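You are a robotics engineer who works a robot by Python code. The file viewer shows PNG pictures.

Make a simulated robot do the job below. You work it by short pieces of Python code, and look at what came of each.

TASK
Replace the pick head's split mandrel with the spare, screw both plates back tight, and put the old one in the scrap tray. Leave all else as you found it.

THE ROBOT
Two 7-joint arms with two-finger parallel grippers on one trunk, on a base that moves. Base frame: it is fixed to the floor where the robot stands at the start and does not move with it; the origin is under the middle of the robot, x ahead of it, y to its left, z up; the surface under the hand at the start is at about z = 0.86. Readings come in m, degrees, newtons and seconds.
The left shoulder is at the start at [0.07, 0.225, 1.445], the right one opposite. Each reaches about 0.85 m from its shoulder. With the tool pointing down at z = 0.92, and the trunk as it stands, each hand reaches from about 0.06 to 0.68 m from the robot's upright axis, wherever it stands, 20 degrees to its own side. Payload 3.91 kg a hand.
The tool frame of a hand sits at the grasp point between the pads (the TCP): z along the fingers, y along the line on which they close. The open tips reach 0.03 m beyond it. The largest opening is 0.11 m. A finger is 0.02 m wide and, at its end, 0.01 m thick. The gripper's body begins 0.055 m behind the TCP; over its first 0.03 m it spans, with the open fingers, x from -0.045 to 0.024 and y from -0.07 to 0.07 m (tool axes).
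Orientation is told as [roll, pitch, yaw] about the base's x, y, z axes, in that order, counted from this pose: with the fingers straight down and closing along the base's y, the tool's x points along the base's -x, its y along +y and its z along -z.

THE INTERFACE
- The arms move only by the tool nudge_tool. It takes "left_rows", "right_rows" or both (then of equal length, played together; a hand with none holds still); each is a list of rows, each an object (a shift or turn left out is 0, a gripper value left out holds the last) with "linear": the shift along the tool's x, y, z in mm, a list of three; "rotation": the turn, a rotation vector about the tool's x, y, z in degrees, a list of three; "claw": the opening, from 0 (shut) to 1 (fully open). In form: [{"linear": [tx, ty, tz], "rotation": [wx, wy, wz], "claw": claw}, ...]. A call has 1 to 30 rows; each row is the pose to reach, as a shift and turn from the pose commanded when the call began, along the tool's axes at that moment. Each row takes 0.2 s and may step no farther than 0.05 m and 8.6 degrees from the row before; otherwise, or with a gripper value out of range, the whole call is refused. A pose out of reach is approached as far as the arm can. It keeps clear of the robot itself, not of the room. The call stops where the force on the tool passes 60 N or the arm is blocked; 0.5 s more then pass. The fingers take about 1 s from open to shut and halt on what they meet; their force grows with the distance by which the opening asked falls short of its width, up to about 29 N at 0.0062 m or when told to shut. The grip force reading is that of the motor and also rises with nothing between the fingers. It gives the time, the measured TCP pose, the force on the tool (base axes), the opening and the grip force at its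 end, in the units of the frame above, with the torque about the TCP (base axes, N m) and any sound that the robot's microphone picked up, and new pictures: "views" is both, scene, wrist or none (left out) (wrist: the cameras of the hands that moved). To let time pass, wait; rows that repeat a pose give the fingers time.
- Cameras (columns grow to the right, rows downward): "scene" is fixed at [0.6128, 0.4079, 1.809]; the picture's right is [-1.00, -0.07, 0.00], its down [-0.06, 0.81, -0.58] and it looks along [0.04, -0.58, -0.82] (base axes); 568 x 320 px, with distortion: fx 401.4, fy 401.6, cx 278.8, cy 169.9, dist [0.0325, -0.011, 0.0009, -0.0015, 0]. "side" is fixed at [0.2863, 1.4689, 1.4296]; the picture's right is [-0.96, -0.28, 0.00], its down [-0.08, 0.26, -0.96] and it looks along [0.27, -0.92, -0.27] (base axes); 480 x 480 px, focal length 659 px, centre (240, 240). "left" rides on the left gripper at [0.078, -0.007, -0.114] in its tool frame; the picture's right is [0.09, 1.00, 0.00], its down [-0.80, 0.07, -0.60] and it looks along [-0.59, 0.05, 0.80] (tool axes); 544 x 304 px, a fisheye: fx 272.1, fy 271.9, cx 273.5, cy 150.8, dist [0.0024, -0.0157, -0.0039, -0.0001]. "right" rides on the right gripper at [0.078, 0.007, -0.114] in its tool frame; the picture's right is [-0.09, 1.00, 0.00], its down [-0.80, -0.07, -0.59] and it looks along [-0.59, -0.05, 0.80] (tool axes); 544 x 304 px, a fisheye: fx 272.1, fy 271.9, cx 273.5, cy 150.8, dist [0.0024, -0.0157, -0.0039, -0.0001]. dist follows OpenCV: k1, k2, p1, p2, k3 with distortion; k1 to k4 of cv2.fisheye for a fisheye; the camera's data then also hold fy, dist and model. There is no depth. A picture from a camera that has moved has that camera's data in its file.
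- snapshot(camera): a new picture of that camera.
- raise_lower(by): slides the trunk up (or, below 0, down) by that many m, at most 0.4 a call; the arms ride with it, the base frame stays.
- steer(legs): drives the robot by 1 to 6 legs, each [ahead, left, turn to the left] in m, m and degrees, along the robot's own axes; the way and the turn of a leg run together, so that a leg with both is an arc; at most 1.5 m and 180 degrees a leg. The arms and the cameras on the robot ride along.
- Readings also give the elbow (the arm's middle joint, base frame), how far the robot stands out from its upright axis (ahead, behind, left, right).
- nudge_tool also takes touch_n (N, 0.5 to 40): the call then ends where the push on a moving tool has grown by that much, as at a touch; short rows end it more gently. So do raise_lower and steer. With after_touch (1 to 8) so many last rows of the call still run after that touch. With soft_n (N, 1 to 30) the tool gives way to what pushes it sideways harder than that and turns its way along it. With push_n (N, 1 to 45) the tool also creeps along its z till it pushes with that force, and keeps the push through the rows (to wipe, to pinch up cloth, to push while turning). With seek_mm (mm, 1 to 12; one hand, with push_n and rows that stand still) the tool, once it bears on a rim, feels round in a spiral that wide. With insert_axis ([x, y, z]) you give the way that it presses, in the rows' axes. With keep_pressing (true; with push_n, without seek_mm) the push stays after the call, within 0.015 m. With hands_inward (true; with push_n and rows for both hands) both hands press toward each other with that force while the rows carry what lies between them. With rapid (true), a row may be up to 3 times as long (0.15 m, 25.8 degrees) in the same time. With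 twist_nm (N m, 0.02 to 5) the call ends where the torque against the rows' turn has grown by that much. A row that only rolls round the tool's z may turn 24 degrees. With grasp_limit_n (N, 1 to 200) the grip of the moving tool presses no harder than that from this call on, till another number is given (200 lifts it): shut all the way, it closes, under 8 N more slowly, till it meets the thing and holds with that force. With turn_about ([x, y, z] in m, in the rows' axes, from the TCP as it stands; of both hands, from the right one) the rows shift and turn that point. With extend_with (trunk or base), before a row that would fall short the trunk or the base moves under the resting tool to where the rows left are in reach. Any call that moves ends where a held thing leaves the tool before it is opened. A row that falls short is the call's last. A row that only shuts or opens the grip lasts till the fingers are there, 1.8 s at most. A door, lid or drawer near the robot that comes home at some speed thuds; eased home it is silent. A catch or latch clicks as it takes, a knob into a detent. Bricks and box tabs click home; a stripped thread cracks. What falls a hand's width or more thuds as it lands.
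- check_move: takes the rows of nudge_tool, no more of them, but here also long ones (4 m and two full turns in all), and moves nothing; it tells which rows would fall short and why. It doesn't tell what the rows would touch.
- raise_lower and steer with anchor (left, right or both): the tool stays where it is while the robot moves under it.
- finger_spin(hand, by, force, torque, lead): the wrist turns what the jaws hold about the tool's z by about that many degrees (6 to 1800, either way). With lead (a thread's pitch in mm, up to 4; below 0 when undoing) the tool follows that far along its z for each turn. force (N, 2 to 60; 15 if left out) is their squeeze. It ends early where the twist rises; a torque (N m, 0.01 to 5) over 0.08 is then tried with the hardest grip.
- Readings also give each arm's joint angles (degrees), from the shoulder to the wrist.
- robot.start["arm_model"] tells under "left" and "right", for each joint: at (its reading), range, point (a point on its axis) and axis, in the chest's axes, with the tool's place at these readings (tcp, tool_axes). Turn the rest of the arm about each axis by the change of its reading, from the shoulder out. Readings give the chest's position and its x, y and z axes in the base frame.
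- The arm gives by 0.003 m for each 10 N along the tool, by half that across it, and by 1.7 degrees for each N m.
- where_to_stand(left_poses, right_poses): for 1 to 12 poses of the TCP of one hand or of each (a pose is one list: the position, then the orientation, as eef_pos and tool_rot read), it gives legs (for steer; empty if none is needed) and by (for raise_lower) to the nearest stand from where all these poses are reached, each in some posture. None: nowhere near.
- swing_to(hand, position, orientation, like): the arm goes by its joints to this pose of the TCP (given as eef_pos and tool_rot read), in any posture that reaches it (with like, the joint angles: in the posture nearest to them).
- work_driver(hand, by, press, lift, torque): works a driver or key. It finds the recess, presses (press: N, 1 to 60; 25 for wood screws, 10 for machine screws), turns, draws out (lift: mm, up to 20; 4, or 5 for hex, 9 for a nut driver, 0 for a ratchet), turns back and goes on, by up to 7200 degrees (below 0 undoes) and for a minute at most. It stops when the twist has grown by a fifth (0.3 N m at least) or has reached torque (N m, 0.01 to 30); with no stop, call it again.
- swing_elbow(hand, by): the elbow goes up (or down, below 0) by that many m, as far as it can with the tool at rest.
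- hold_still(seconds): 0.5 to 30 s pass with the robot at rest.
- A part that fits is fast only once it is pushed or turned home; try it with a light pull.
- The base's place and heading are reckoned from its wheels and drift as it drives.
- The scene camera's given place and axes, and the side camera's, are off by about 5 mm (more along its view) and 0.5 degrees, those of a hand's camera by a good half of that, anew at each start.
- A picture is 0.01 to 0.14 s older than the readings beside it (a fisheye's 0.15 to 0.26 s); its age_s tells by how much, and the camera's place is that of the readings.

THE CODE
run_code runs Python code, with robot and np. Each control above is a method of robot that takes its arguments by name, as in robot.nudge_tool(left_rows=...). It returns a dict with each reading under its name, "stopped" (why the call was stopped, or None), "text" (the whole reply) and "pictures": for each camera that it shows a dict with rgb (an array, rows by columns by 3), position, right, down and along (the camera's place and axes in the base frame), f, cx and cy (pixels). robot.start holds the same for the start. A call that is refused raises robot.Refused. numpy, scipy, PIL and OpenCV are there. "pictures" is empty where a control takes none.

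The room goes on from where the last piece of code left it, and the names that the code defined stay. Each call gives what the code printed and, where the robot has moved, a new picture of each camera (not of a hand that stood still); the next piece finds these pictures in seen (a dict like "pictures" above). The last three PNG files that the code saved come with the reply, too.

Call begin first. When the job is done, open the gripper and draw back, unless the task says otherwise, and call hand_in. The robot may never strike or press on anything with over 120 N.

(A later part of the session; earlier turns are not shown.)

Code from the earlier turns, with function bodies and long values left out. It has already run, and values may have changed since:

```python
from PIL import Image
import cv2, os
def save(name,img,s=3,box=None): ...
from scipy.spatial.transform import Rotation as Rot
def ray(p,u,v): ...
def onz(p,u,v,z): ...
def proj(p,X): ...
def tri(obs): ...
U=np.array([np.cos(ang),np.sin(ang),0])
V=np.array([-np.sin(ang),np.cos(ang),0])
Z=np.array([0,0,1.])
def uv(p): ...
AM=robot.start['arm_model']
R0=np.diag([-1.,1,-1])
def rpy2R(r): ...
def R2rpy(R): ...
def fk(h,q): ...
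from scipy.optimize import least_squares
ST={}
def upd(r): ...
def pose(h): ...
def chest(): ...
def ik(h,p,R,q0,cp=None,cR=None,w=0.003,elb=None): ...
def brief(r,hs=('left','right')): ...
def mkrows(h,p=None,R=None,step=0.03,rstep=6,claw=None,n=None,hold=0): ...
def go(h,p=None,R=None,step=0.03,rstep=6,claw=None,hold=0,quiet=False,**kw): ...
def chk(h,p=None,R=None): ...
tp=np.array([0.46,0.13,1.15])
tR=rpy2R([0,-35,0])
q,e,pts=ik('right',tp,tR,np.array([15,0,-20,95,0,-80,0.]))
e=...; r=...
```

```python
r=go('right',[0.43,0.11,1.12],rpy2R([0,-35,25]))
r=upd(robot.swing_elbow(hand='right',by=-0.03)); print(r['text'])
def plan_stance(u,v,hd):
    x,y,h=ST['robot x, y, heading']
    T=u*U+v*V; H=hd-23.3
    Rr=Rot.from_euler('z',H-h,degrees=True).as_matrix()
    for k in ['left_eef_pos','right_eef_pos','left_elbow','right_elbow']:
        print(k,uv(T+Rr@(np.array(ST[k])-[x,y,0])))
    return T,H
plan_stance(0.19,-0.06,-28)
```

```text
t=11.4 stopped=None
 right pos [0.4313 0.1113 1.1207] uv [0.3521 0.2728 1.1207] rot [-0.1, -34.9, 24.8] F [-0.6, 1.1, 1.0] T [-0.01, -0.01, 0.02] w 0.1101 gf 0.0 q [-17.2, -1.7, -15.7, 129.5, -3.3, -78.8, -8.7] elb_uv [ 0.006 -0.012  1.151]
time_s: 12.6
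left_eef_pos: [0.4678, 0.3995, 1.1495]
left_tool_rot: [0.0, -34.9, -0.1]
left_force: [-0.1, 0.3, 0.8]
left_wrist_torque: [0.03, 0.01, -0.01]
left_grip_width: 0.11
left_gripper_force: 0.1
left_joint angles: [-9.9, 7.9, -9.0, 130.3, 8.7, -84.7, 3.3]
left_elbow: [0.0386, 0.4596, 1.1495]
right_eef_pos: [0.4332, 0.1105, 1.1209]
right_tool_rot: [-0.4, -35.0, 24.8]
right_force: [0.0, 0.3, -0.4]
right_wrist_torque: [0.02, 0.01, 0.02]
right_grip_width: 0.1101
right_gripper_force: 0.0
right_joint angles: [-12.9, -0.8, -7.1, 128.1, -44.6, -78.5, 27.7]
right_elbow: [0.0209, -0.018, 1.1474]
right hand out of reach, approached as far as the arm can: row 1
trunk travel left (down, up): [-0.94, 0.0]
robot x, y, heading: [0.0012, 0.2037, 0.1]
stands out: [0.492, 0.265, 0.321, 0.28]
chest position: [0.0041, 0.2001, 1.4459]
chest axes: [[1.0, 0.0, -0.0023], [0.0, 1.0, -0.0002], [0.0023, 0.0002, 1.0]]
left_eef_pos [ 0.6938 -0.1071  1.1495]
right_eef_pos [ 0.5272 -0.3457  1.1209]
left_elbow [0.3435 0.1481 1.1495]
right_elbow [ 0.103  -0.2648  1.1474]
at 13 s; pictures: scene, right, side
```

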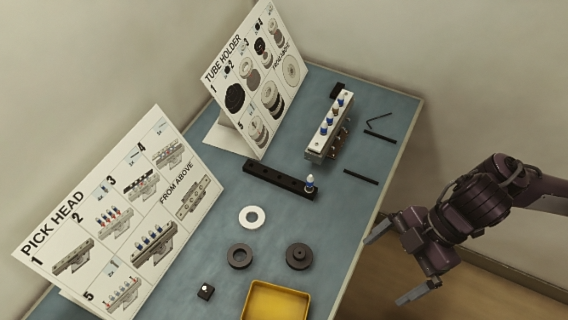

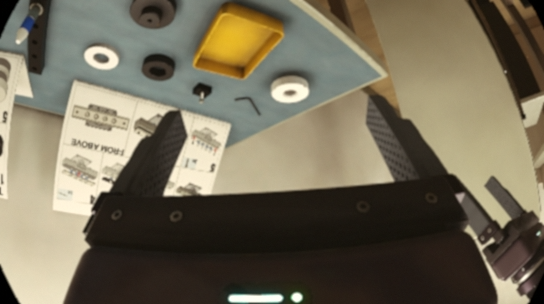

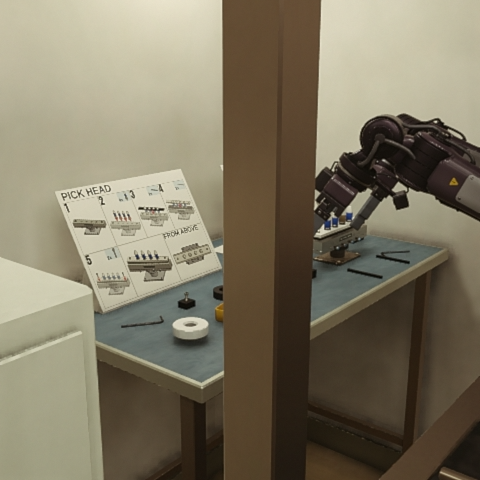

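```python
r=go('right',[0.42,0.16,1.12],rpy2R([0,-35,28]))
T,H=plan_stance(0.19,-0.06,-28)
x,y,h=ST['robot x, y, heading']
r=upd(robot.steer(legs=[[0,0,H-h]])); print(r['stopped'],ST['robot x, y, heading'])
x,y,h=ST['robot x, y, heading']
d=Rot.from_euler('z',-h,degrees=True).apply(T-[x,y,0]); print(d)
r=upd(robot.steer(legs=[[d[0],d[1],0]])); print(r['text']); brief(r)
```

```text
t=13.4 stopped=None
 right pos [0.4162 0.1584 1.1207] uv [0.3196 0.3101 1.1207] rot [0.2, -35.1, 27.9] F [0.0, 0.4, 1.2] T [0.03, -0.01, 0.0] w 0.1101 gf 0.1 q [-9.5, 7.8, -20.2, 127.5, -38.2, -78.3, 34.3] elb_uv [ 0.06  -0.038  1.152]
left_eef_pos [ 0.6938 -0.1071  1.1494]
right_eef_pos [ 0.5347 -0.2954  1.1207]
left_elbow [0.3435 0.1481 1.1495]
right_elbow [ 0.1012 -0.3097  1.1517]
None [0.0029, 0.1972, -52.3]
[ 0.3495 -0.0833  0.    ]
time_s: 19.2
left_eef_pos: [0.5925, -0.3676, 1.1494]
left_tool_rot: [0.0, -34.9, -52.1]
left_force: [-0.2, 0.4, 0.3]
left_wrist_torque: [-0.02, 0.02, 0.02]
left_grip_width: 0.11
left_gripper_force: 0.1
left_joint angles: [-10.0, 8.0, -9.0, 130.4, 8.7, -84.7, 3.3]
left_elbow: [0.3782, 0.0139, 1.1514]
right_eef_pos: [0.3708, -0.4752, 1.118]
right_tool_rot: [0.3, -35.0, -24.2]
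right_force: [0.5, -0.8, 0.1]
right_wrist_torque: [0.01, 0.0, 0.04]
right_grip_width: 0.1101
right_gripper_force: 0.1
right_joint angles: [-9.7, 7.5, -19.9, 127.6, -38.4, -78.2, 34.1]
right_elbow: [-0.0299, -0.3044, 1.1486]
trunk travel left (down, up): [-0.94, 0.0]
robot x, y, heading: [0.1495, -0.1219, -52.3]
stands out: [0.493, 0.265, 0.321, 0.32]
chest position: [0.1508, -0.1227, 1.446]
chest axes: [[0.614, -0.7893, -0.0027], [0.7893, 0.614, -0.0003], [0.0018, -0.0019, 1.0]]
t=19.2 stopped=None
 left pos [ 0.5925 -0.3676  1.1494] uv [ 0.6896 -0.1033  1.1494] rot [0.0, -34.9, -52.1] F [-0.2, 0.4, 0.3] T [-0.02, 0.02, 0.02] w 0.1100 gf 0.1 q [-10.0, 8.0, -9.0, 130.4, 8.7, -84.7, 3.3] elb_uv [0.342 0.162 1.151]
 right pos [ 0.3708 -0.4752  1.118 ] uv [ 0.5285 -0.2898  1.118 ] rot [0.3, -35.0, -24.2] F [0.5, -0.8, 0.1] T [0.01, 0.0, 0.04] w 0.1101 gf 0.1 q [-9.7, 7.5, -19.9, 127.6, -38.4, -78.2, 34.1] elb_uv [ 0.093 -0.291  1.149]
at 19 s; pictures: scene, right, left, side
```

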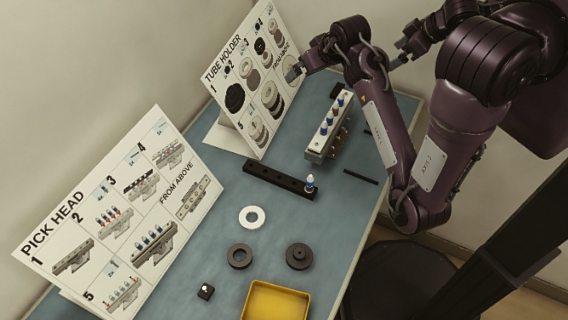

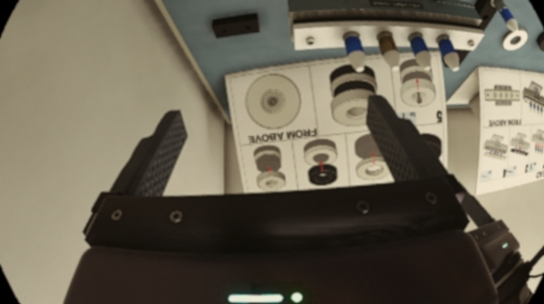

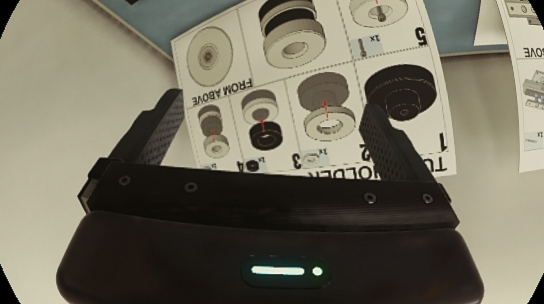

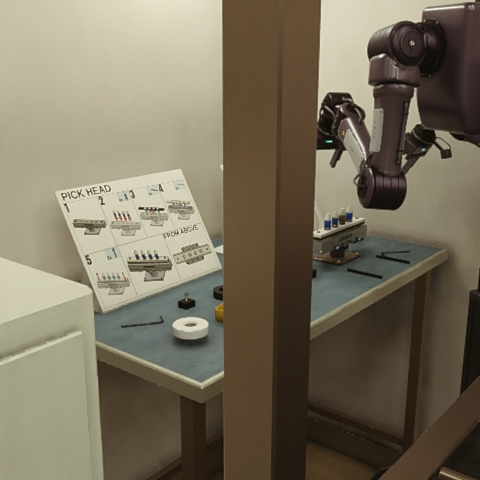

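```python
def W(u,v,z): return u*U+v*V+z*Z
def Rb(yaw=0,pitch=0,roll=0): return Rot.from_euler('z',-23.3+yaw,degrees=True).as_matrix()@Rot.from_euler('y',pitch,degrees=True).as_matrix()@Rot.from_euler('x',roll,degrees=True).as_matrix()@R0
from PIL import ImageDraw
def ortho(p,uc,vc,z,hu,hv,res=0.0002,grid=0.01,name=None,gamma=1.0,marks=()):
    # picture: up = +u, left = +v
    us=uc+hu-np.arange(int(2*hu/res))*res; vs=vc+hv-np.arange(int(2*hv/res))*res
    uu,vv=np.meshgrid(us,vs,indexing='ij')
    X=uu.reshape(-1,1)*U+vv.reshape(-1,1)*V+z*Z
    q=proj(p,X).astype(np.float32).reshape(len(us),len(vs),2)
    im=cv2.remap(p['rgb'],q[...,0],q[...,1],cv2.INTER_CUBIC)
    im=(255*(im/255.)**gamma).astype(np.uint8)
    I=Image.fromarray(im);d=ImageDraw.Draw(I)
    if grid:
        gu=np.arange(np.ceil((uc-hu)/grid),np.floor((uc+hu)/grid)+1)*grid; gv=np.arange(np.ceil((vc-hv)/grid),np.floor((vc+hv)/grid)+1)*grid
        for a in gu:
            y=(uc+hu-a)/res; d.text((2,y-5),'%d'%round(a*1000),fill=(255,0,0))
            for b in gv:
                x=(vc+hv-b)/res; d.ellipse([x-1,y-1,x+1,y+1],fill=(255,0,0))
        for b in gv: d.text(((vc+hv-b)/res-10,2),'%d'%round(b*1000),fill=(255,0,0))
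    for (a,b) in marks:
        x=(vc+hv-b)/res;y=(uc+hu-a)/res; d.line([x-8,y,x+8,y],fill=(0,255,0));d.line([x,y-8,x,y+8],fill=(0,255,0))
    if name: I.save(name)
    return I
PIC={}
def snap(cam,key=None):
    r=robot.snapshot(camera=cam); p=r['pictures'][cam]
    if cam in('left','right'):
        p=dict(p); p['tcp'],p['R']=pose(cam); p['hand']=cam
    if key: PIC[key]=p
    return p
r=go('right',W(0.43,-0.31,1.10),Rb(0,-35))
r=go('left',W(0.63,-0.12,1.09),Rb(-15,0))
r=upd(robot.hold_still(seconds=0.5))
p=snap('left','L1')
save('a.png',p['rgb'][::-1,::-1],3)
ortho(p,0.64,-0.15,0.965,0.07,0.16,name='b.png')
```

```text
t=20.6 stopped=None
 right pos [ 0.2725 -0.4522  1.0993] uv [ 0.4291 -0.3075  1.0993] rot [0.4, -35.0, -23.8] F [-0.1, -0.5, -0.1] T [-0.01, -0.02, -0.01] w 0.1101 gf 0.1 q [-30.9, 18.8, -9.2, 140.3, -39.2, -65.2, 34.3] elb_uv [-0.023 -0.301  1.191]
t=22.9 stopped=None
 left pos [ 0.5508 -0.3603  1.1096] uv [ 0.6484 -0.113   1.1096] rot [-1.0, -11.8, -42.8] F [0.2, -1.3, -0.2] T [0.0, 0.01, -0.02] w 0.1100 gf 0.0 q [-2.7, -6.6, -1.5, 120.5, -25.9, -107.7, 33.8] elb_uv [0.341 0.075 1.147]
at 23 s; pictures: scene, right, left, side, a.png, b.png
```

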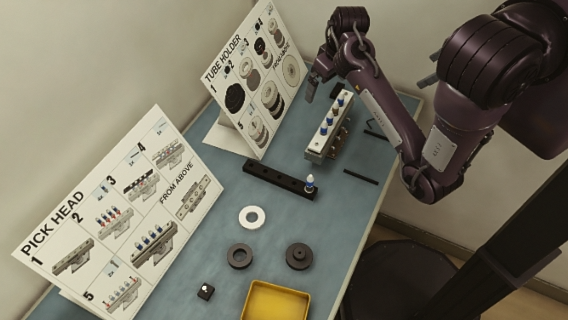

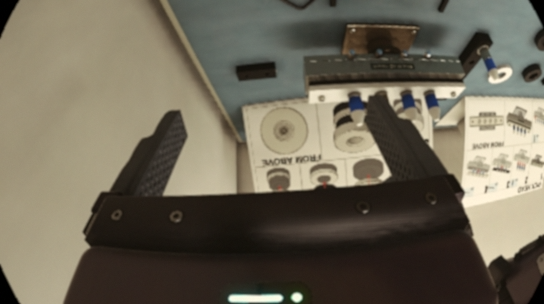

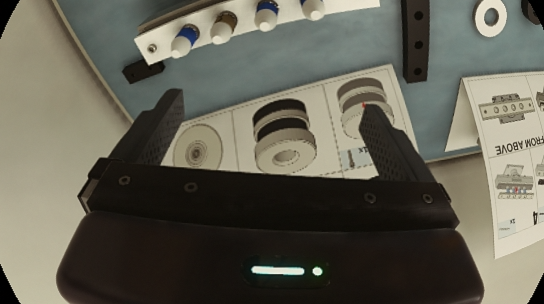

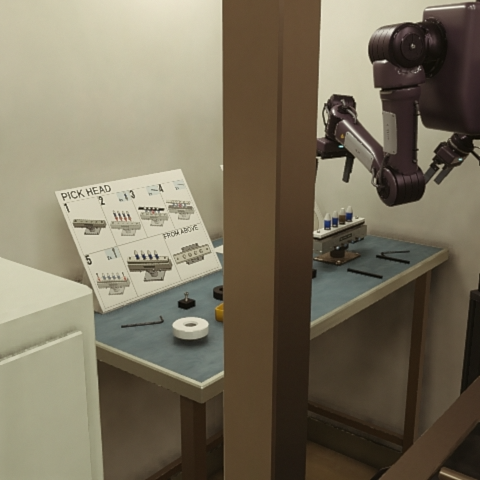

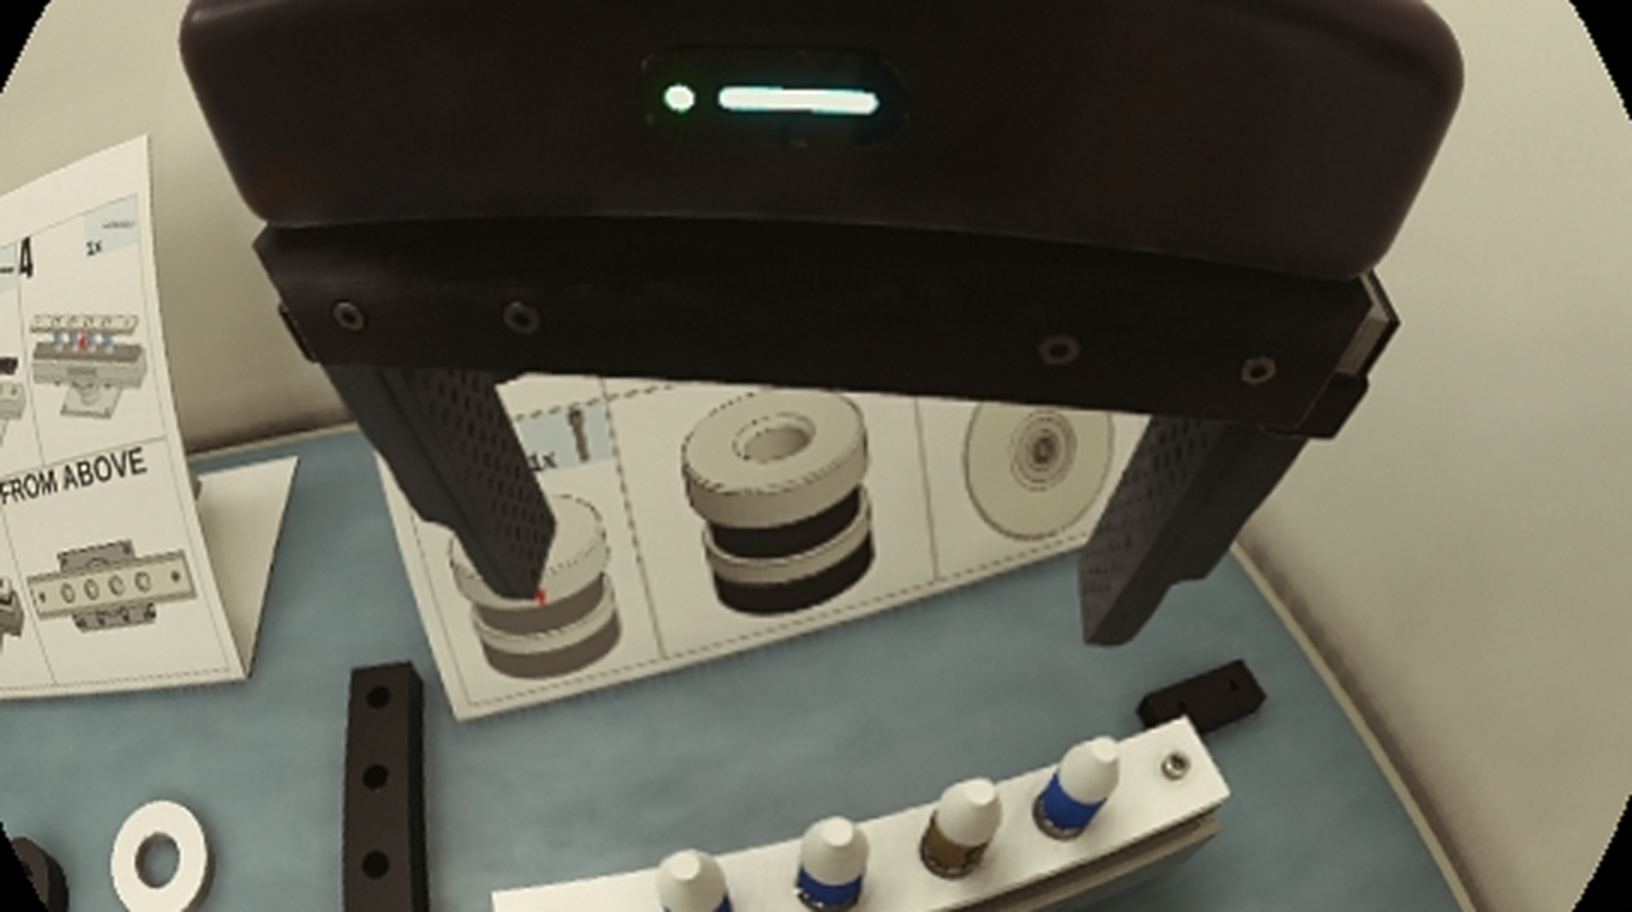

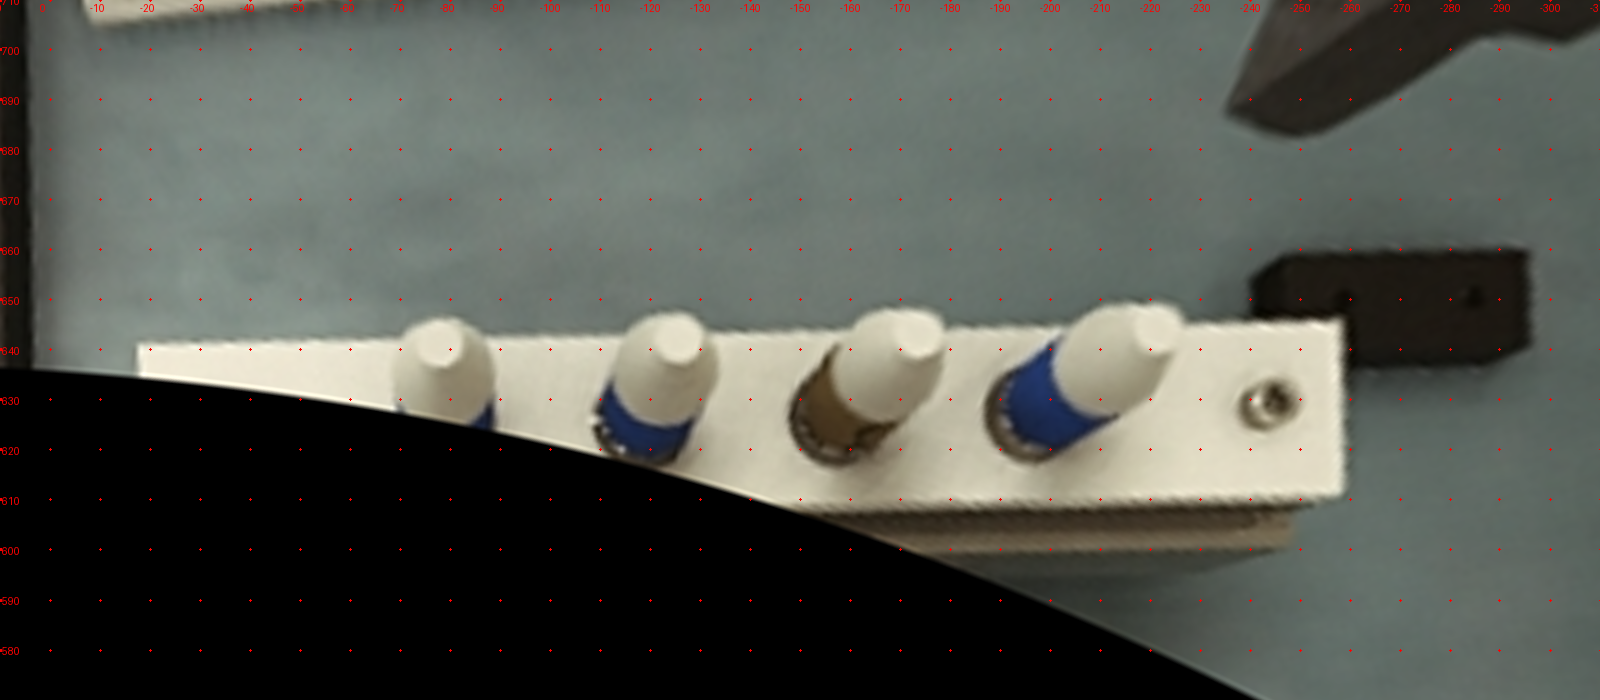

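```python
STD=('time_s','left_','right_','trunk travel','robot x','stands out','chest ','left joints allow','right joints allow')
def brief(r,hs=('left','right')):
    s='t=%.1f stopped=%s'%(r['time_s'],r['stopped'])
    for h in hs:
        if h+'_eef_pos' in r:
            Rm=Rot.from_euler('z',23.3,degrees=True).as_matrix()@rpy2R(r[h+'_tool_rot'])
            s+='\n %s uv %s rotb %s F %s T %s w %.4f gf %.1f q %s elb %s'%(h,uv(np.array(r[h+'_eef_pos'])),np.round(R2rpy(Rm),1),np.round(uv(np.array(r[h+'_force'])),1),np.round(uv(np.array(r[h+'_wrist_torque'])),2),r[h+'_grip_width'],r[h+'_gripper_force'],r[h+'_joint angles'],np.round(uv(np.array(r[h+'_elbow'])),3))
    for l in r['text'].split('\n'):
        if not l.startswith(STD): s+='\n  >> '+l
    print(s)
r=upd(robot.swing_elbow(hand='left',by=0.10)); brief(r,['left'])
chk('left',W(0.60,-0.12,1.08),Rb(-10,0))
r=go('left',W(0.60,-0.12,1.08),Rb(-10,0))
r=upd(robot.hold_still(seconds=0.5))
p=snap('left','L2')
ortho(p,0.64,-0.15,0.965,0.07,0.16,name='b.png')
```

```text
t=23.9 stopped=None
 left uv [ 0.6485 -0.1127  1.1096] rotb [ -1.  -11.8 -19.4] F [-0.1  0.5  0.8] T [ 0.02 -0.   -0.01] w 0.1100 gf 0.0 q [-2.7, -6.5, -1.5, 120.5, -25.9, -107.6, 33.7] elb [0.341 0.075 1.147]
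  >> left hand out of reach, approached as far as the arm can: row 1
every row is in reach
t=25.4 stopped=None
 left uv [ 0.6007 -0.1199  1.0799] rotb [  0.2  -0.1 -10.3] F [-0.  -0.2  0.5] T [0.01 0.02 0.  ] w 0.1100 gf 0.1 q [-5.0, -7.9, -5.8, 117.1, -21.1, -114.2, 43.0] elb [0.327 0.079 1.146]
at 26 s; pictures: scene, left, side, b.png
```

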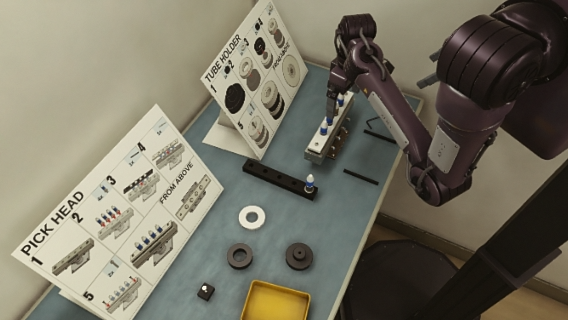

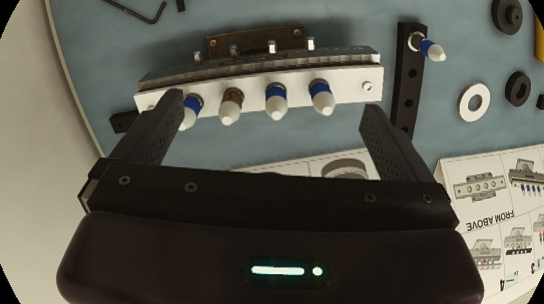

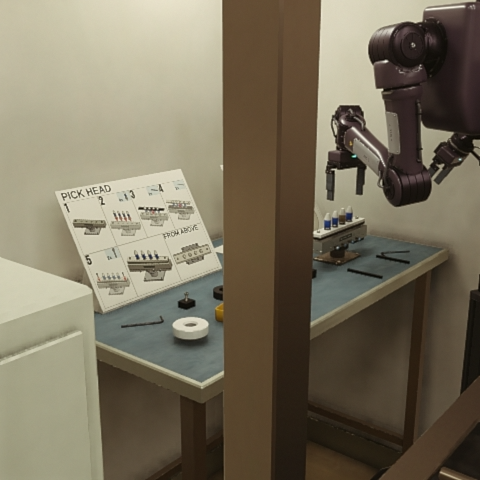

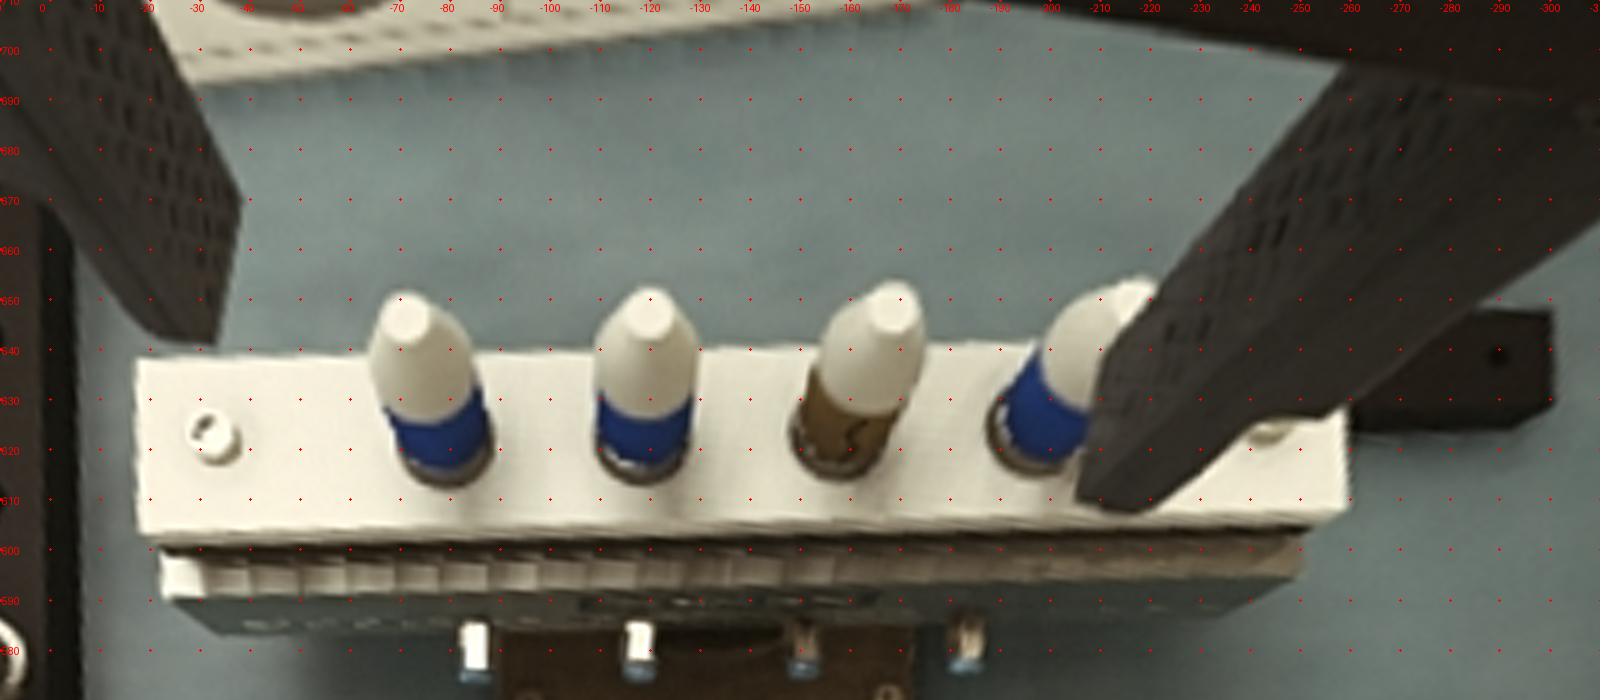

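```python
def family(h,p,R,dz=0,q2s=range(-20,100,15)):
    cp,cR=chest(); cp=cp+[0,0,dz]
    pc=cR.T@(p-cp);Rc=cR.T@R; rg=np.array(AM[h]['range']); out=[]
    for q2 in q2s:
        def f(x):
            q=np.r_[x[0],q2,x[1:]]
            t,Rm,pts,_=fk(h,q)
            return np.r_[(t-pc)*10,Rot.from_matrix(Rm@Rc.T).as_rotvec()*3]
        idx=[0,2,3,4,5,6]
        s=least_squares(f,[20,-30,100,0,-90,20],bounds=(rg[idx,0]-[0,0,0,0,0,100],rg[idx,1]+[0,0,0,0,0,100]))
        q=np.r_[s.x[0],q2,s.x[1:]]
        if np.linalg.norm(s.fun)<1e-3:
            pts=fk(h,q)[2]@cR.T+cp
            print(np.round(q),'elb',np.round(uv(pts[3]),3)); out.append(q)
    return out
for nm,p,R,dz in [('view',W(0.60,-0.12,1.08),Rb(-10,0),0),('plate',W(0.625,-0.035,1.08),Rb(-90,0),0),('holder',W(0.67,-0.35,0.93),Rb(0,0),-0.05),('rest',W(0.48,-0.14,0.9),Rb(-90,0),0)]:
    print(nm); family('left',p,R,dz)
```

```text
view
[  -4.   -5.   -9.  117.  -14. -114.   41.] elb [0.336 0.09  1.147]
[   0.   10.  -24.  116.   23. -114.   22.] elb [0.392 0.142 1.149]
plate
[  -9.   -5.    4.  122.  -11. -113.  -56.] elb [0.318 0.105 1.148]
[  -8.   10.   -8.  122.   21. -114.  -71.] elb [0.357 0.167 1.15 ]
holder
[ 37. -20. -21.  42.  22. -83.  36.] elb [ 0.46  -0.069  1.183]
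rest
[-15.  10. -33. 100.  -1. -83. -25.] elb [0.322 0.178 1.154]
[ 21.  25. -62.  92. -74. -59.  70.] elb [0.501 0.159 1.188]
at 26 s; pictures: none, as the robot has not moved
```

```python
def view(h,key,p,R,**kw):
    r=go(h,p,R,hold=1,**kw)
    return snap(h,key)
r=go('left',W(0.55,-0.05,1.06),Rb(-15,-30))
p=view('left','L3',W(0.55,-0.05,0.99),Rb(-15,-45))
save('a.png',p['rgb'][::-1,::-1],5,(100,110,444,304))
```

```text
t=28.3 stopped=None
 left uv [ 0.5475 -0.0519  1.0616] rotb [  0.1 -30.  -14.9] F [ 0.  -0.8 -0.3] T [0.01 0.02 0.  ] w 0.1100 gf 0.0 q [-4.3, 56.8, -43.3, 138.1, -28.7, -80.7, 106.1] elb [0.473 0.32  1.267]
t=30.8 stopped=None
 left uv [ 0.5509 -0.0513  0.9884] rotb [ -0.4 -45.  -14.7] F [ 0.3 -0.2  0.9] T [-0.01 -0.    0.  ] w 0.1100 gf 0.0 q [73.8, 34.5, -141.4, 123.1, -24.6, -86.0, 165.0] elb [0.639 0.137 1.358]
at 31 s; pictures: scene, left, side, a.png
```

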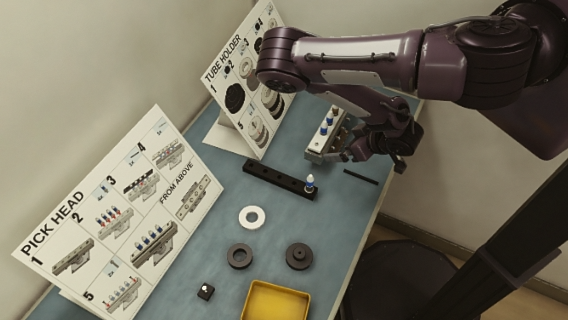

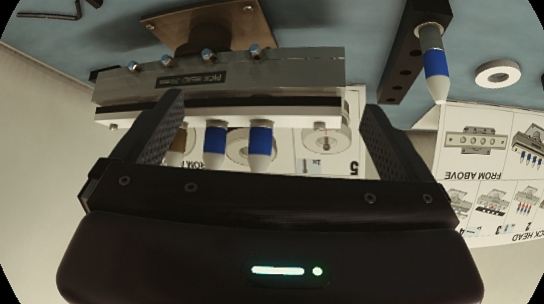

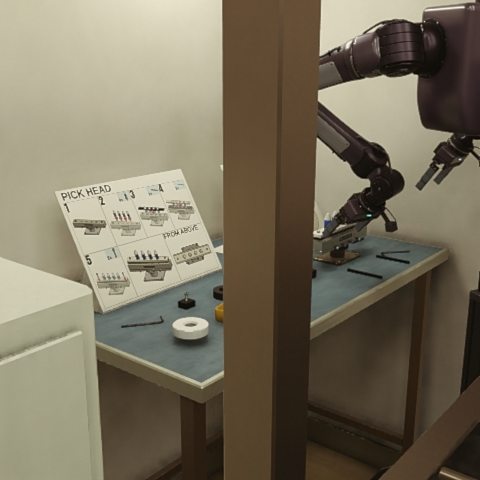

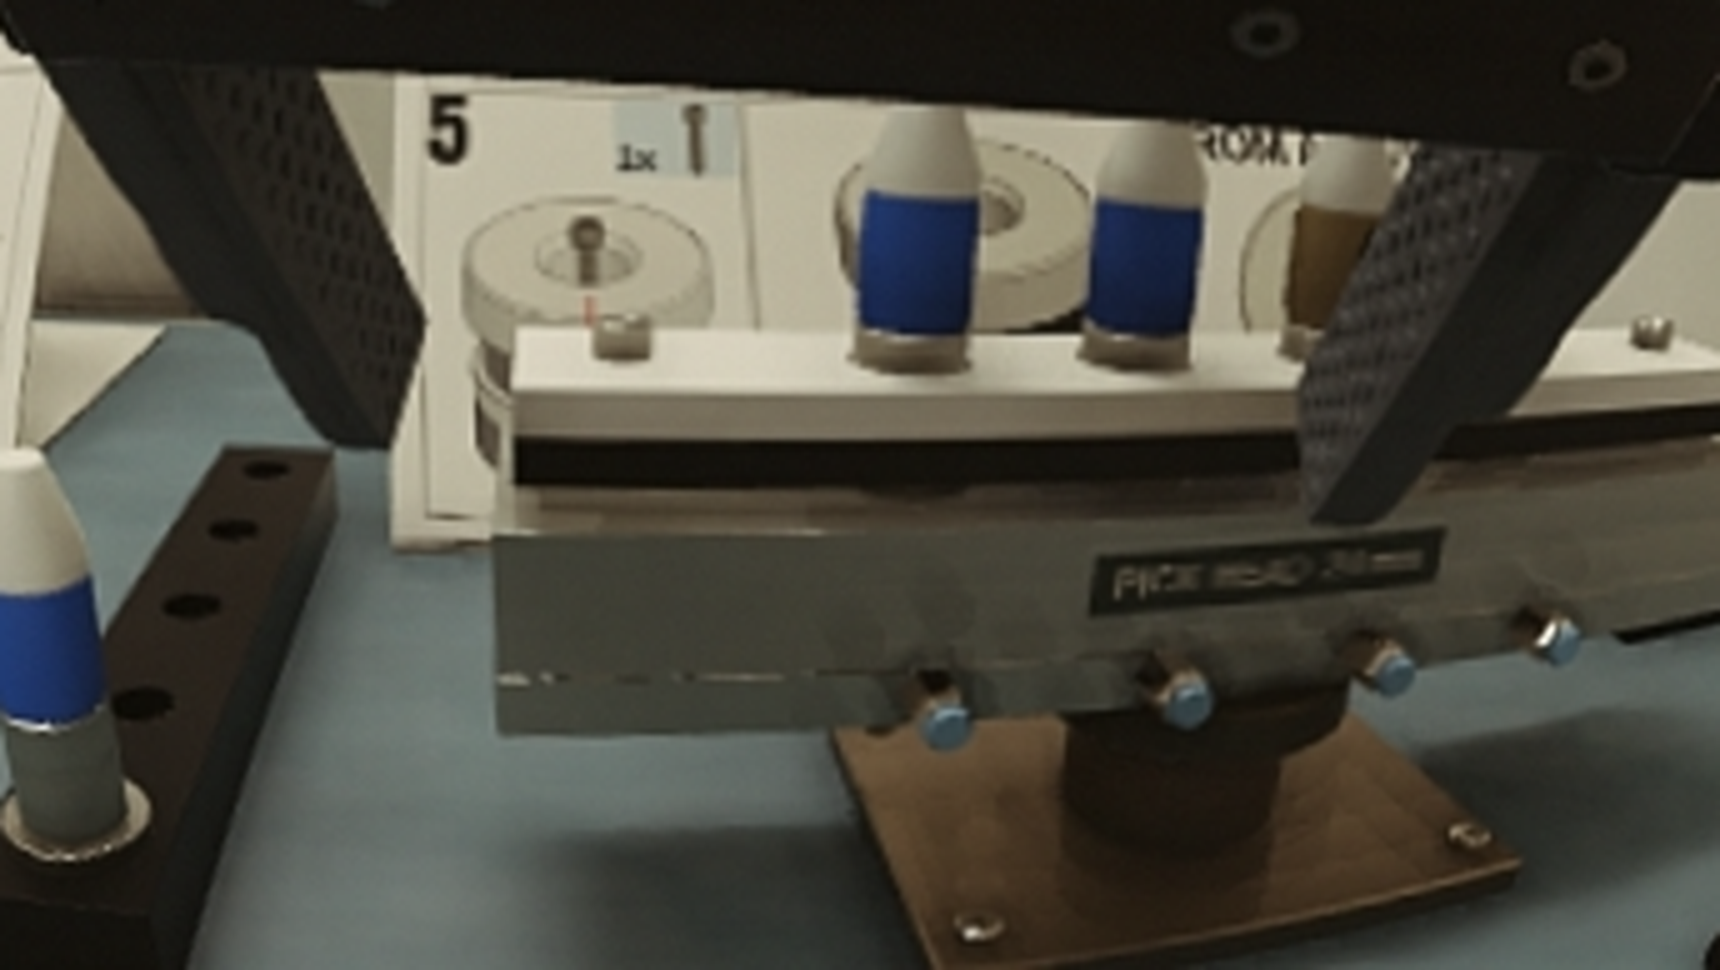

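```python
r=go('left',W(0.55,-0.05,1.06),Rb(-15,-30))
p=view('left','L4',W(0.58,-0.04,1.05),Rb(-15,-5))
save('a.png',p['rgb'][::-1,::-1],3,(0,110,544,304))
p=view('left','L5',W(0.62,-0.03,1.06),Rb(-75,0))
save('b.png',p['rgb'][::-1,::-1],3,(0,110,544,304))
```

```text
t=32.6 stopped=None
 left uv [ 0.549  -0.051   1.0637] rotb [  0.1 -30.1 -15.1] F [ 0.7  0.9 -0.7] T [-0.05 -0.03  0.06] w 0.1100 gf 0.1 q [-4.8, 57.2, -42.9, 138.3, -26.8, -80.4, 104.1] elb [0.47  0.325 1.271]
t=34.8 stopped=None
 left uv [ 0.5821 -0.0396  1.0486] rotb [ -0.2  -5.  -14.9] F [ 0.5 -0.6  0.6] T [ 0.03 -0.04 -0.02] w 0.1100 gf 0.1 q [-21.1, -7.8, 4.8, 127.4, -29.1, -102.1, 34.6] elb [0.257 0.116 1.159]
t=35.4 stopped=None
 left uv [ 0.5839 -0.0394  1.0478] rotb [  0.1  -4.4 -18.7] F [0.  0.2 0.7] T [-0.    0.03  0.01] w 0.1100 gf 0.0 q [-20.3, -8.8, 5.8, 126.9, -30.0, -102.9, 30.3] elb [0.259 0.114 1.158]
  >> left hand out of reach, approached as far as the arm can: row 2 (row 2: the arm would meet the robot's body; short by 0.006 m and 7.0 degrees)
at 35 s; pictures: scene, left, side, a.png, b.png
```

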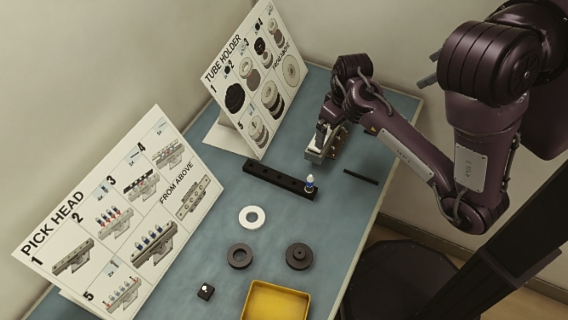

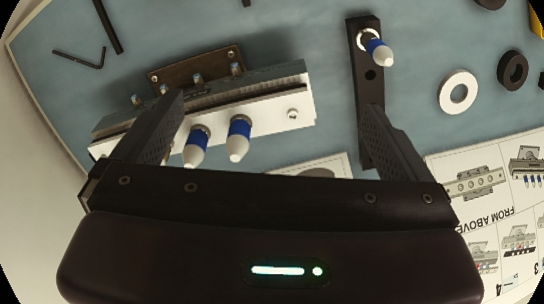

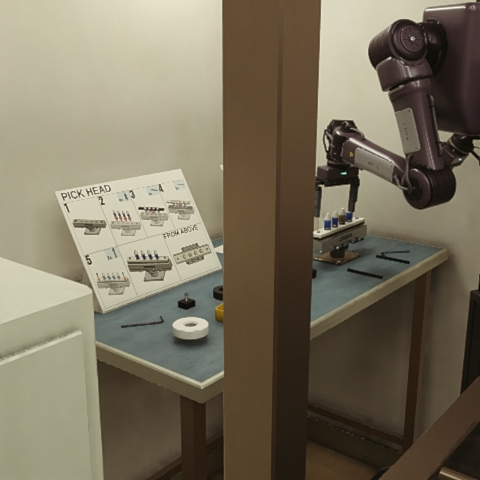

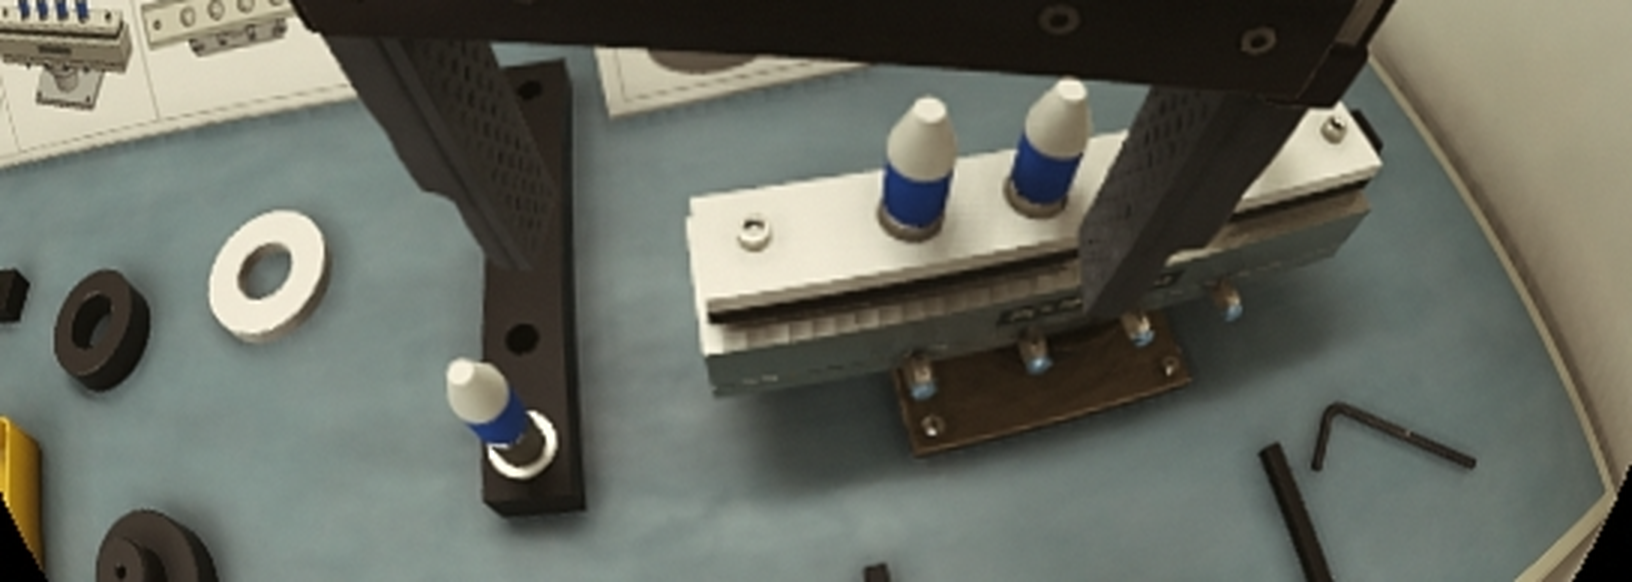

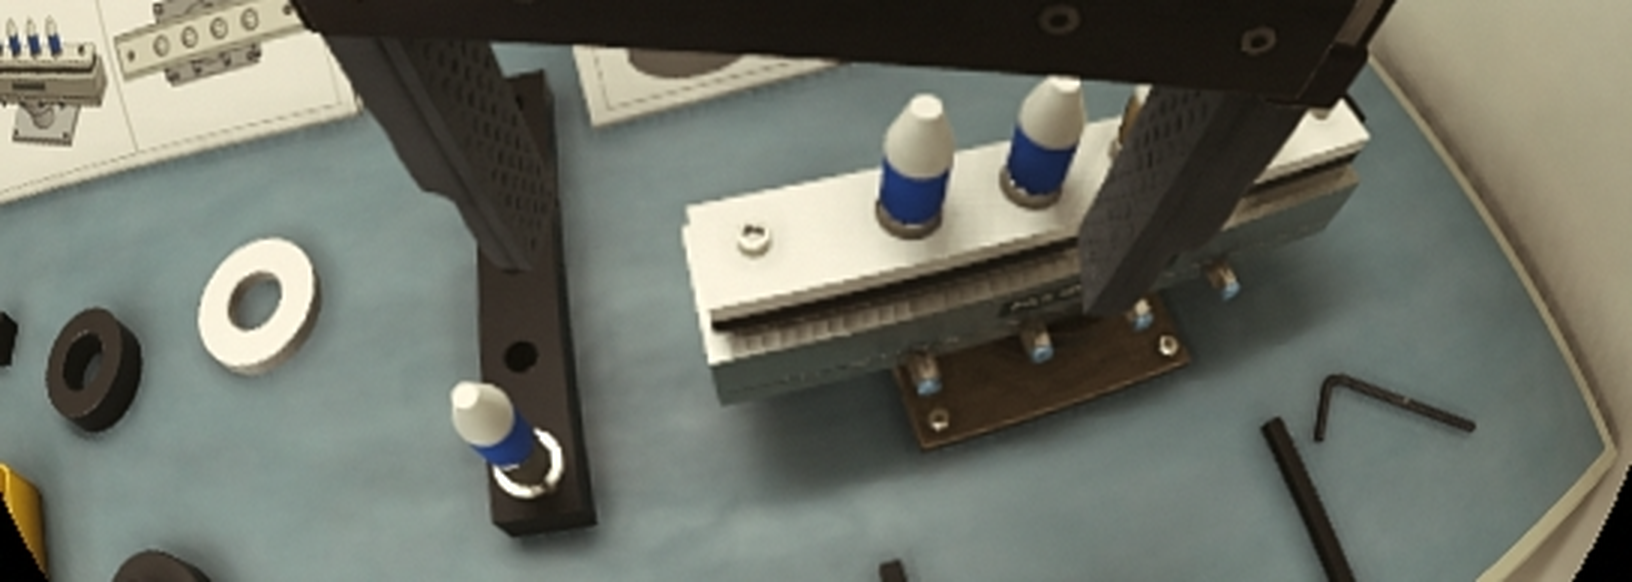

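```python
def ikq2(h,p,R,q2,dz=0,q0=None):
    cp,cR=chest(); cp=cp+[0,0,dz]
    pc=cR.T@(p-cp);Rc=cR.T@R; rg=np.array(AM[h]['range'])
    def f(x):
        t,Rm,pts,_=fk(h,np.r_[x[0],q2,x[1:]])
        return np.r_[(t-pc)*10,Rot.from_matrix(Rm@Rc.T).as_rotvec()*3]
    idx=[0,2,3,4,5,6]
    x0=[20,-30,100,0,-90,20] if q0 is None else np.clip(np.array(q0)[idx],rg[idx,0]+1,rg[idx,1]-1)
    s=least_squares(f,x0,bounds=(rg[idx,0],rg[idx,1]))
    return np.r_[s.x[0],q2,s.x[1:]],np.linalg.norm(s.fun)
def jpath(h,q1):
    q0=np.array(ST[h+'_joint angles']);cp,cR=chest()
    for s in np.linspace(0,1,6):
        t,Rm,pts,_=fk(h,q0+(q1-q0)*s); print('  ',np.round(uv(cR@t+cp),3),'elb',np.round(uv(cR@pts[3]+cp),3))
def swing(h,p,R,q):
    r=upd(robot.swing_to(hand=h,position=list(map(float,p)),orientation=R2rpy(R).tolist(),like=list(map(float,q)))); brief(r,[h]); return r
tp,tR=W(0.61,-0.02,1.06),Rb(-45,0)
q,e=ikq2('left',tp,tR,15);print(q,e);jpath('left',q)
swing('left',tp,tR,q)
p=view('left','L5',W(0.62,-0.03,1.06),Rb(-75,0))
save('a.png',p['rgb'][::-1,::-1],3,(0,110,544,304))
p=view('left','L6',W(0.63,-0.20,1.06),Rb(-60,0))
save('b.png',p['rgb'][::-1,::-1],3,(0,110,544,304))
```

```text
[ -11.9346   15.      -11.9558  122.896    34.0315 -111.3088  -33.267 ] 6.169866797770457e-10
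   [ 0.582 -0.036  1.049] elb [0.257 0.115 1.159]
   [ 0.592 -0.034  1.053] elb [0.275 0.131 1.154]
   [ 0.6   -0.032  1.056] elb [0.294 0.148 1.151]
   [ 0.605 -0.029  1.059] elb [0.313 0.165 1.151]
   [ 0.608 -0.025  1.06 ] elb [0.332 0.181 1.152]
   [ 0.61 -0.02  1.06] elb [0.352 0.197 1.155]
Traceback (most recent call last):
  File "code14", line 20, in <module>
    swing('left',tp,tR,q)
    ~~~~~^^^^^^^^^^^^^^^^
  File "code14", line 17, in swing
    r=upd(robot.swing_to(hand=h,position=list(map(float,p)),orientation=R2rpy(R).tolist(),like=list(map(float,q)))); brief(r,[h]); return r
          ~~~~~~~~~~~~~~^^^^^^^^^^^^^^^^^^^^^^^^^^^^^^^^^^^^^^^^^^^^^^^^^^^^^^^^^^^^^^^^^^^^^^^^^^^^^^^^^^^^^^^^^^
Refused: it found no way there; nothing moved
at 35 s; pictures: scene, side
```

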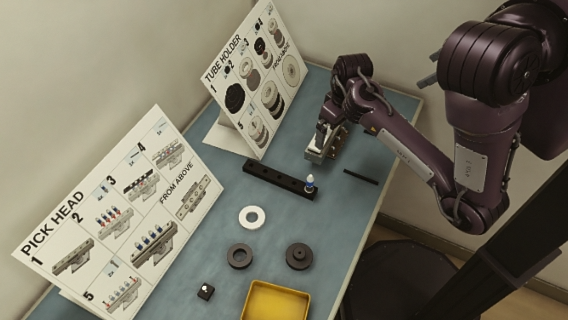

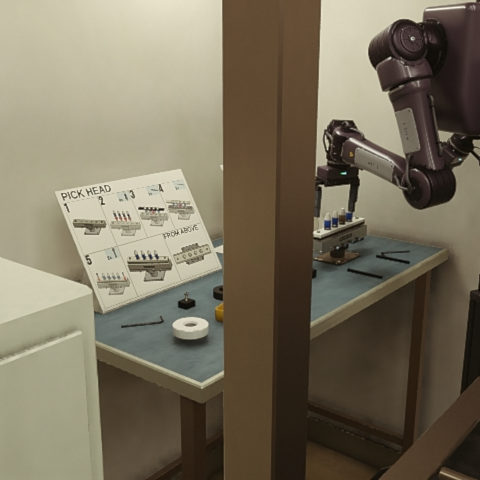

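```python
r=upd(robot.swing_elbow(hand='left',by=-0.01)); brief(r,['left'])
try:
    swing('left',tp,tR,q)
except robot.Refused as e: print(e)
```

```text
t=35.8 stopped=None
 left uv [ 0.584  -0.0391  1.0474] rotb [ -0.   -4.6 -18.7] F [-0.8 -0.4 -0.7] T [0.01 0.   0.01] w 0.1100 gf 0.1 q [-20.3, -8.8, 5.8, 126.9, -29.9, -102.8, 30.4] elb [0.259 0.114 1.158]
it found no way there; nothing moved
at 36 s; pictures: scene, side
```

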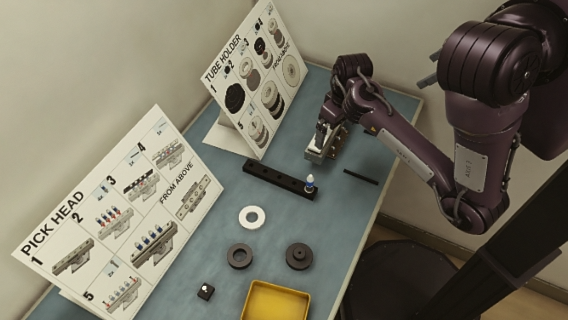

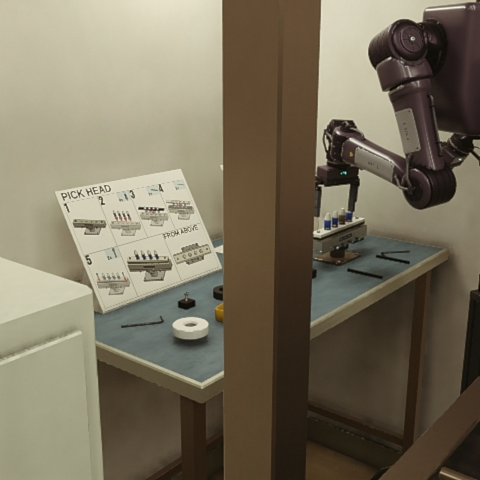

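```python
r=go('left',W(0.65,0.03,1.06),Rb(0,-5))
try:
    swing('left',tp,tR,q)
except robot.Refused as e: print(e)
```

```text
t=36.3 stopped=None
 left uv [ 0.5894 -0.0343  1.0488] rotb [  0.1  -4.5 -17.5] F [-0.4 -1.1  0. ] T [ 0.01  0.01 -0.01] w 0.1100 gf 0.0 q [-19.8, -9.2, 6.9, 126.9, -29.4, -103.1, 29.8] elb [0.259 0.109 1.162]
  >> left hand out of reach, approached as far as the arm can: row 1 (row 1: the arm would meet the robot's body; short by 0.018 m and 4.0 degrees)
it found no way there; nothing moved
at 36 s; pictures: scene, left, side
```

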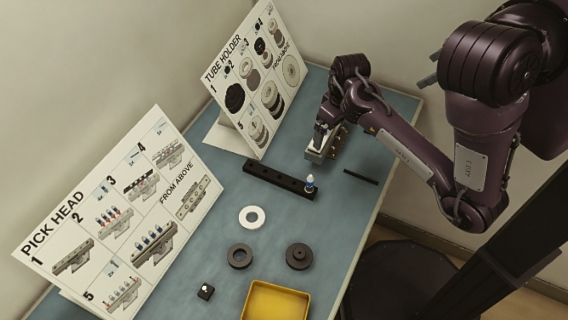

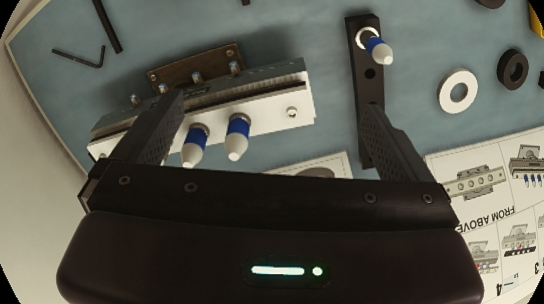

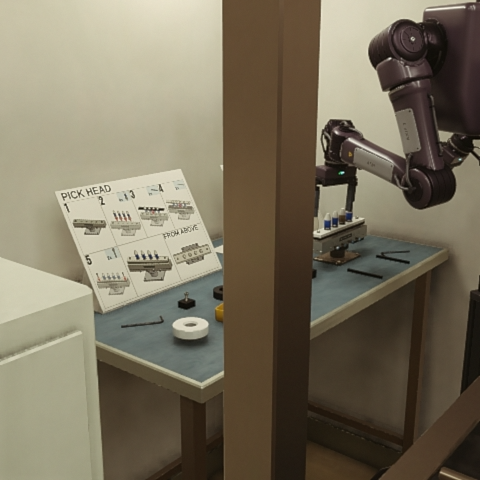

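```python
p0,Rc=pose('left')
for nm,dp,R in [('back',W(-0.03,0,0.01),Rb(-15,-15)),('fwd',W(0.03,0,0),Rc),('right',W(0,-0.03,0.01),Rc),('left',W(0,0.03,0),Rc),('fwdright',W(0.03,-0.03,0.01),Rc),('yaw',W(0,0,0),Rb(5,-5)),('down',W(-0.02,0,-0.02),Rc)]:
    print(nm,end=': ');chk('left',p0+dp,R)
```

```text
back: every row is in reach
fwd: left hand would fall short: row 1 (row 1: the arm would meet the robot's body; short by 0.029 m and 0.0 degrees; another posture of the arm reaches the last pose; with extend_with the robot looks for a place from which the rows are in reach)
right: every row is in reach
left: left hand would fall short: row 1 (row 1: the arm would meet the robot's body; short by 0.03 m and 0.0 degrees; another posture of the arm reaches the last pose; with extend_with the robot looks for a place from which the rows are in reach)
fwdright: left hand would fall short: row 1 (row 1: the arm would meet the robot's body; short by 0.043 m and 0.0 degrees; another posture of the arm reaches the last pose; with extend_with the robot looks for a place from which the rows are in reach)
yaw: every row is in reach
down: every row is in reach
at 36 s; pictures: scene, side
```

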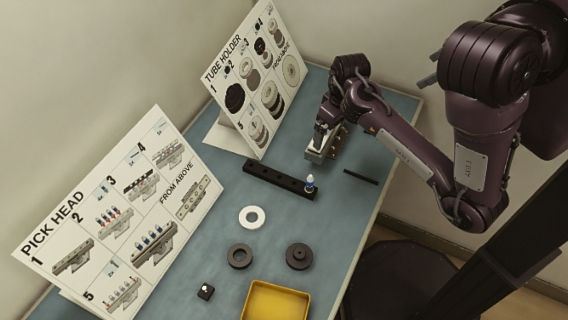

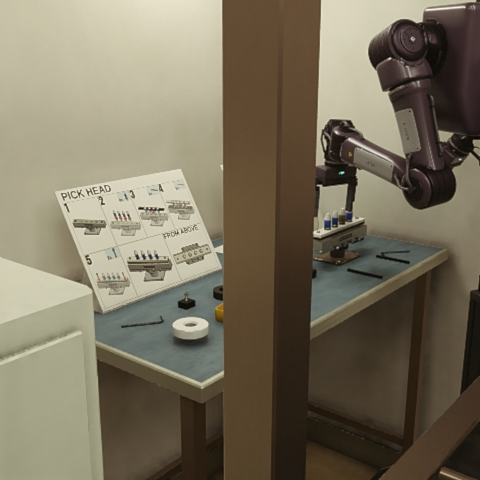

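```python
r=go('left',W(0.56,-0.05,1.065),Rb(-15,-16))
tp,tR=W(0.61,-0.02,1.06),Rb(-45,0)
q,e=ikq2('left',tp,tR,15)
try:
    swing('left',tp,tR,q)
except robot.Refused as e: print(e)
```

```text
t=37.2 stopped=None
 left uv [ 0.56   -0.0481  1.0634] rotb [ -0.  -16.4 -15. ] F [ 0.7 -0.1 -0.6] T [-0.01  0.02 -0.02] w 0.1100 gf 0.0 q [-28.7, 10.3, -5.5, 135.6, -30.9, -90.9, 55.2] elb [0.267 0.214 1.176]
it found no way there; nothing moved
at 37 s; pictures: scene, left, side
```

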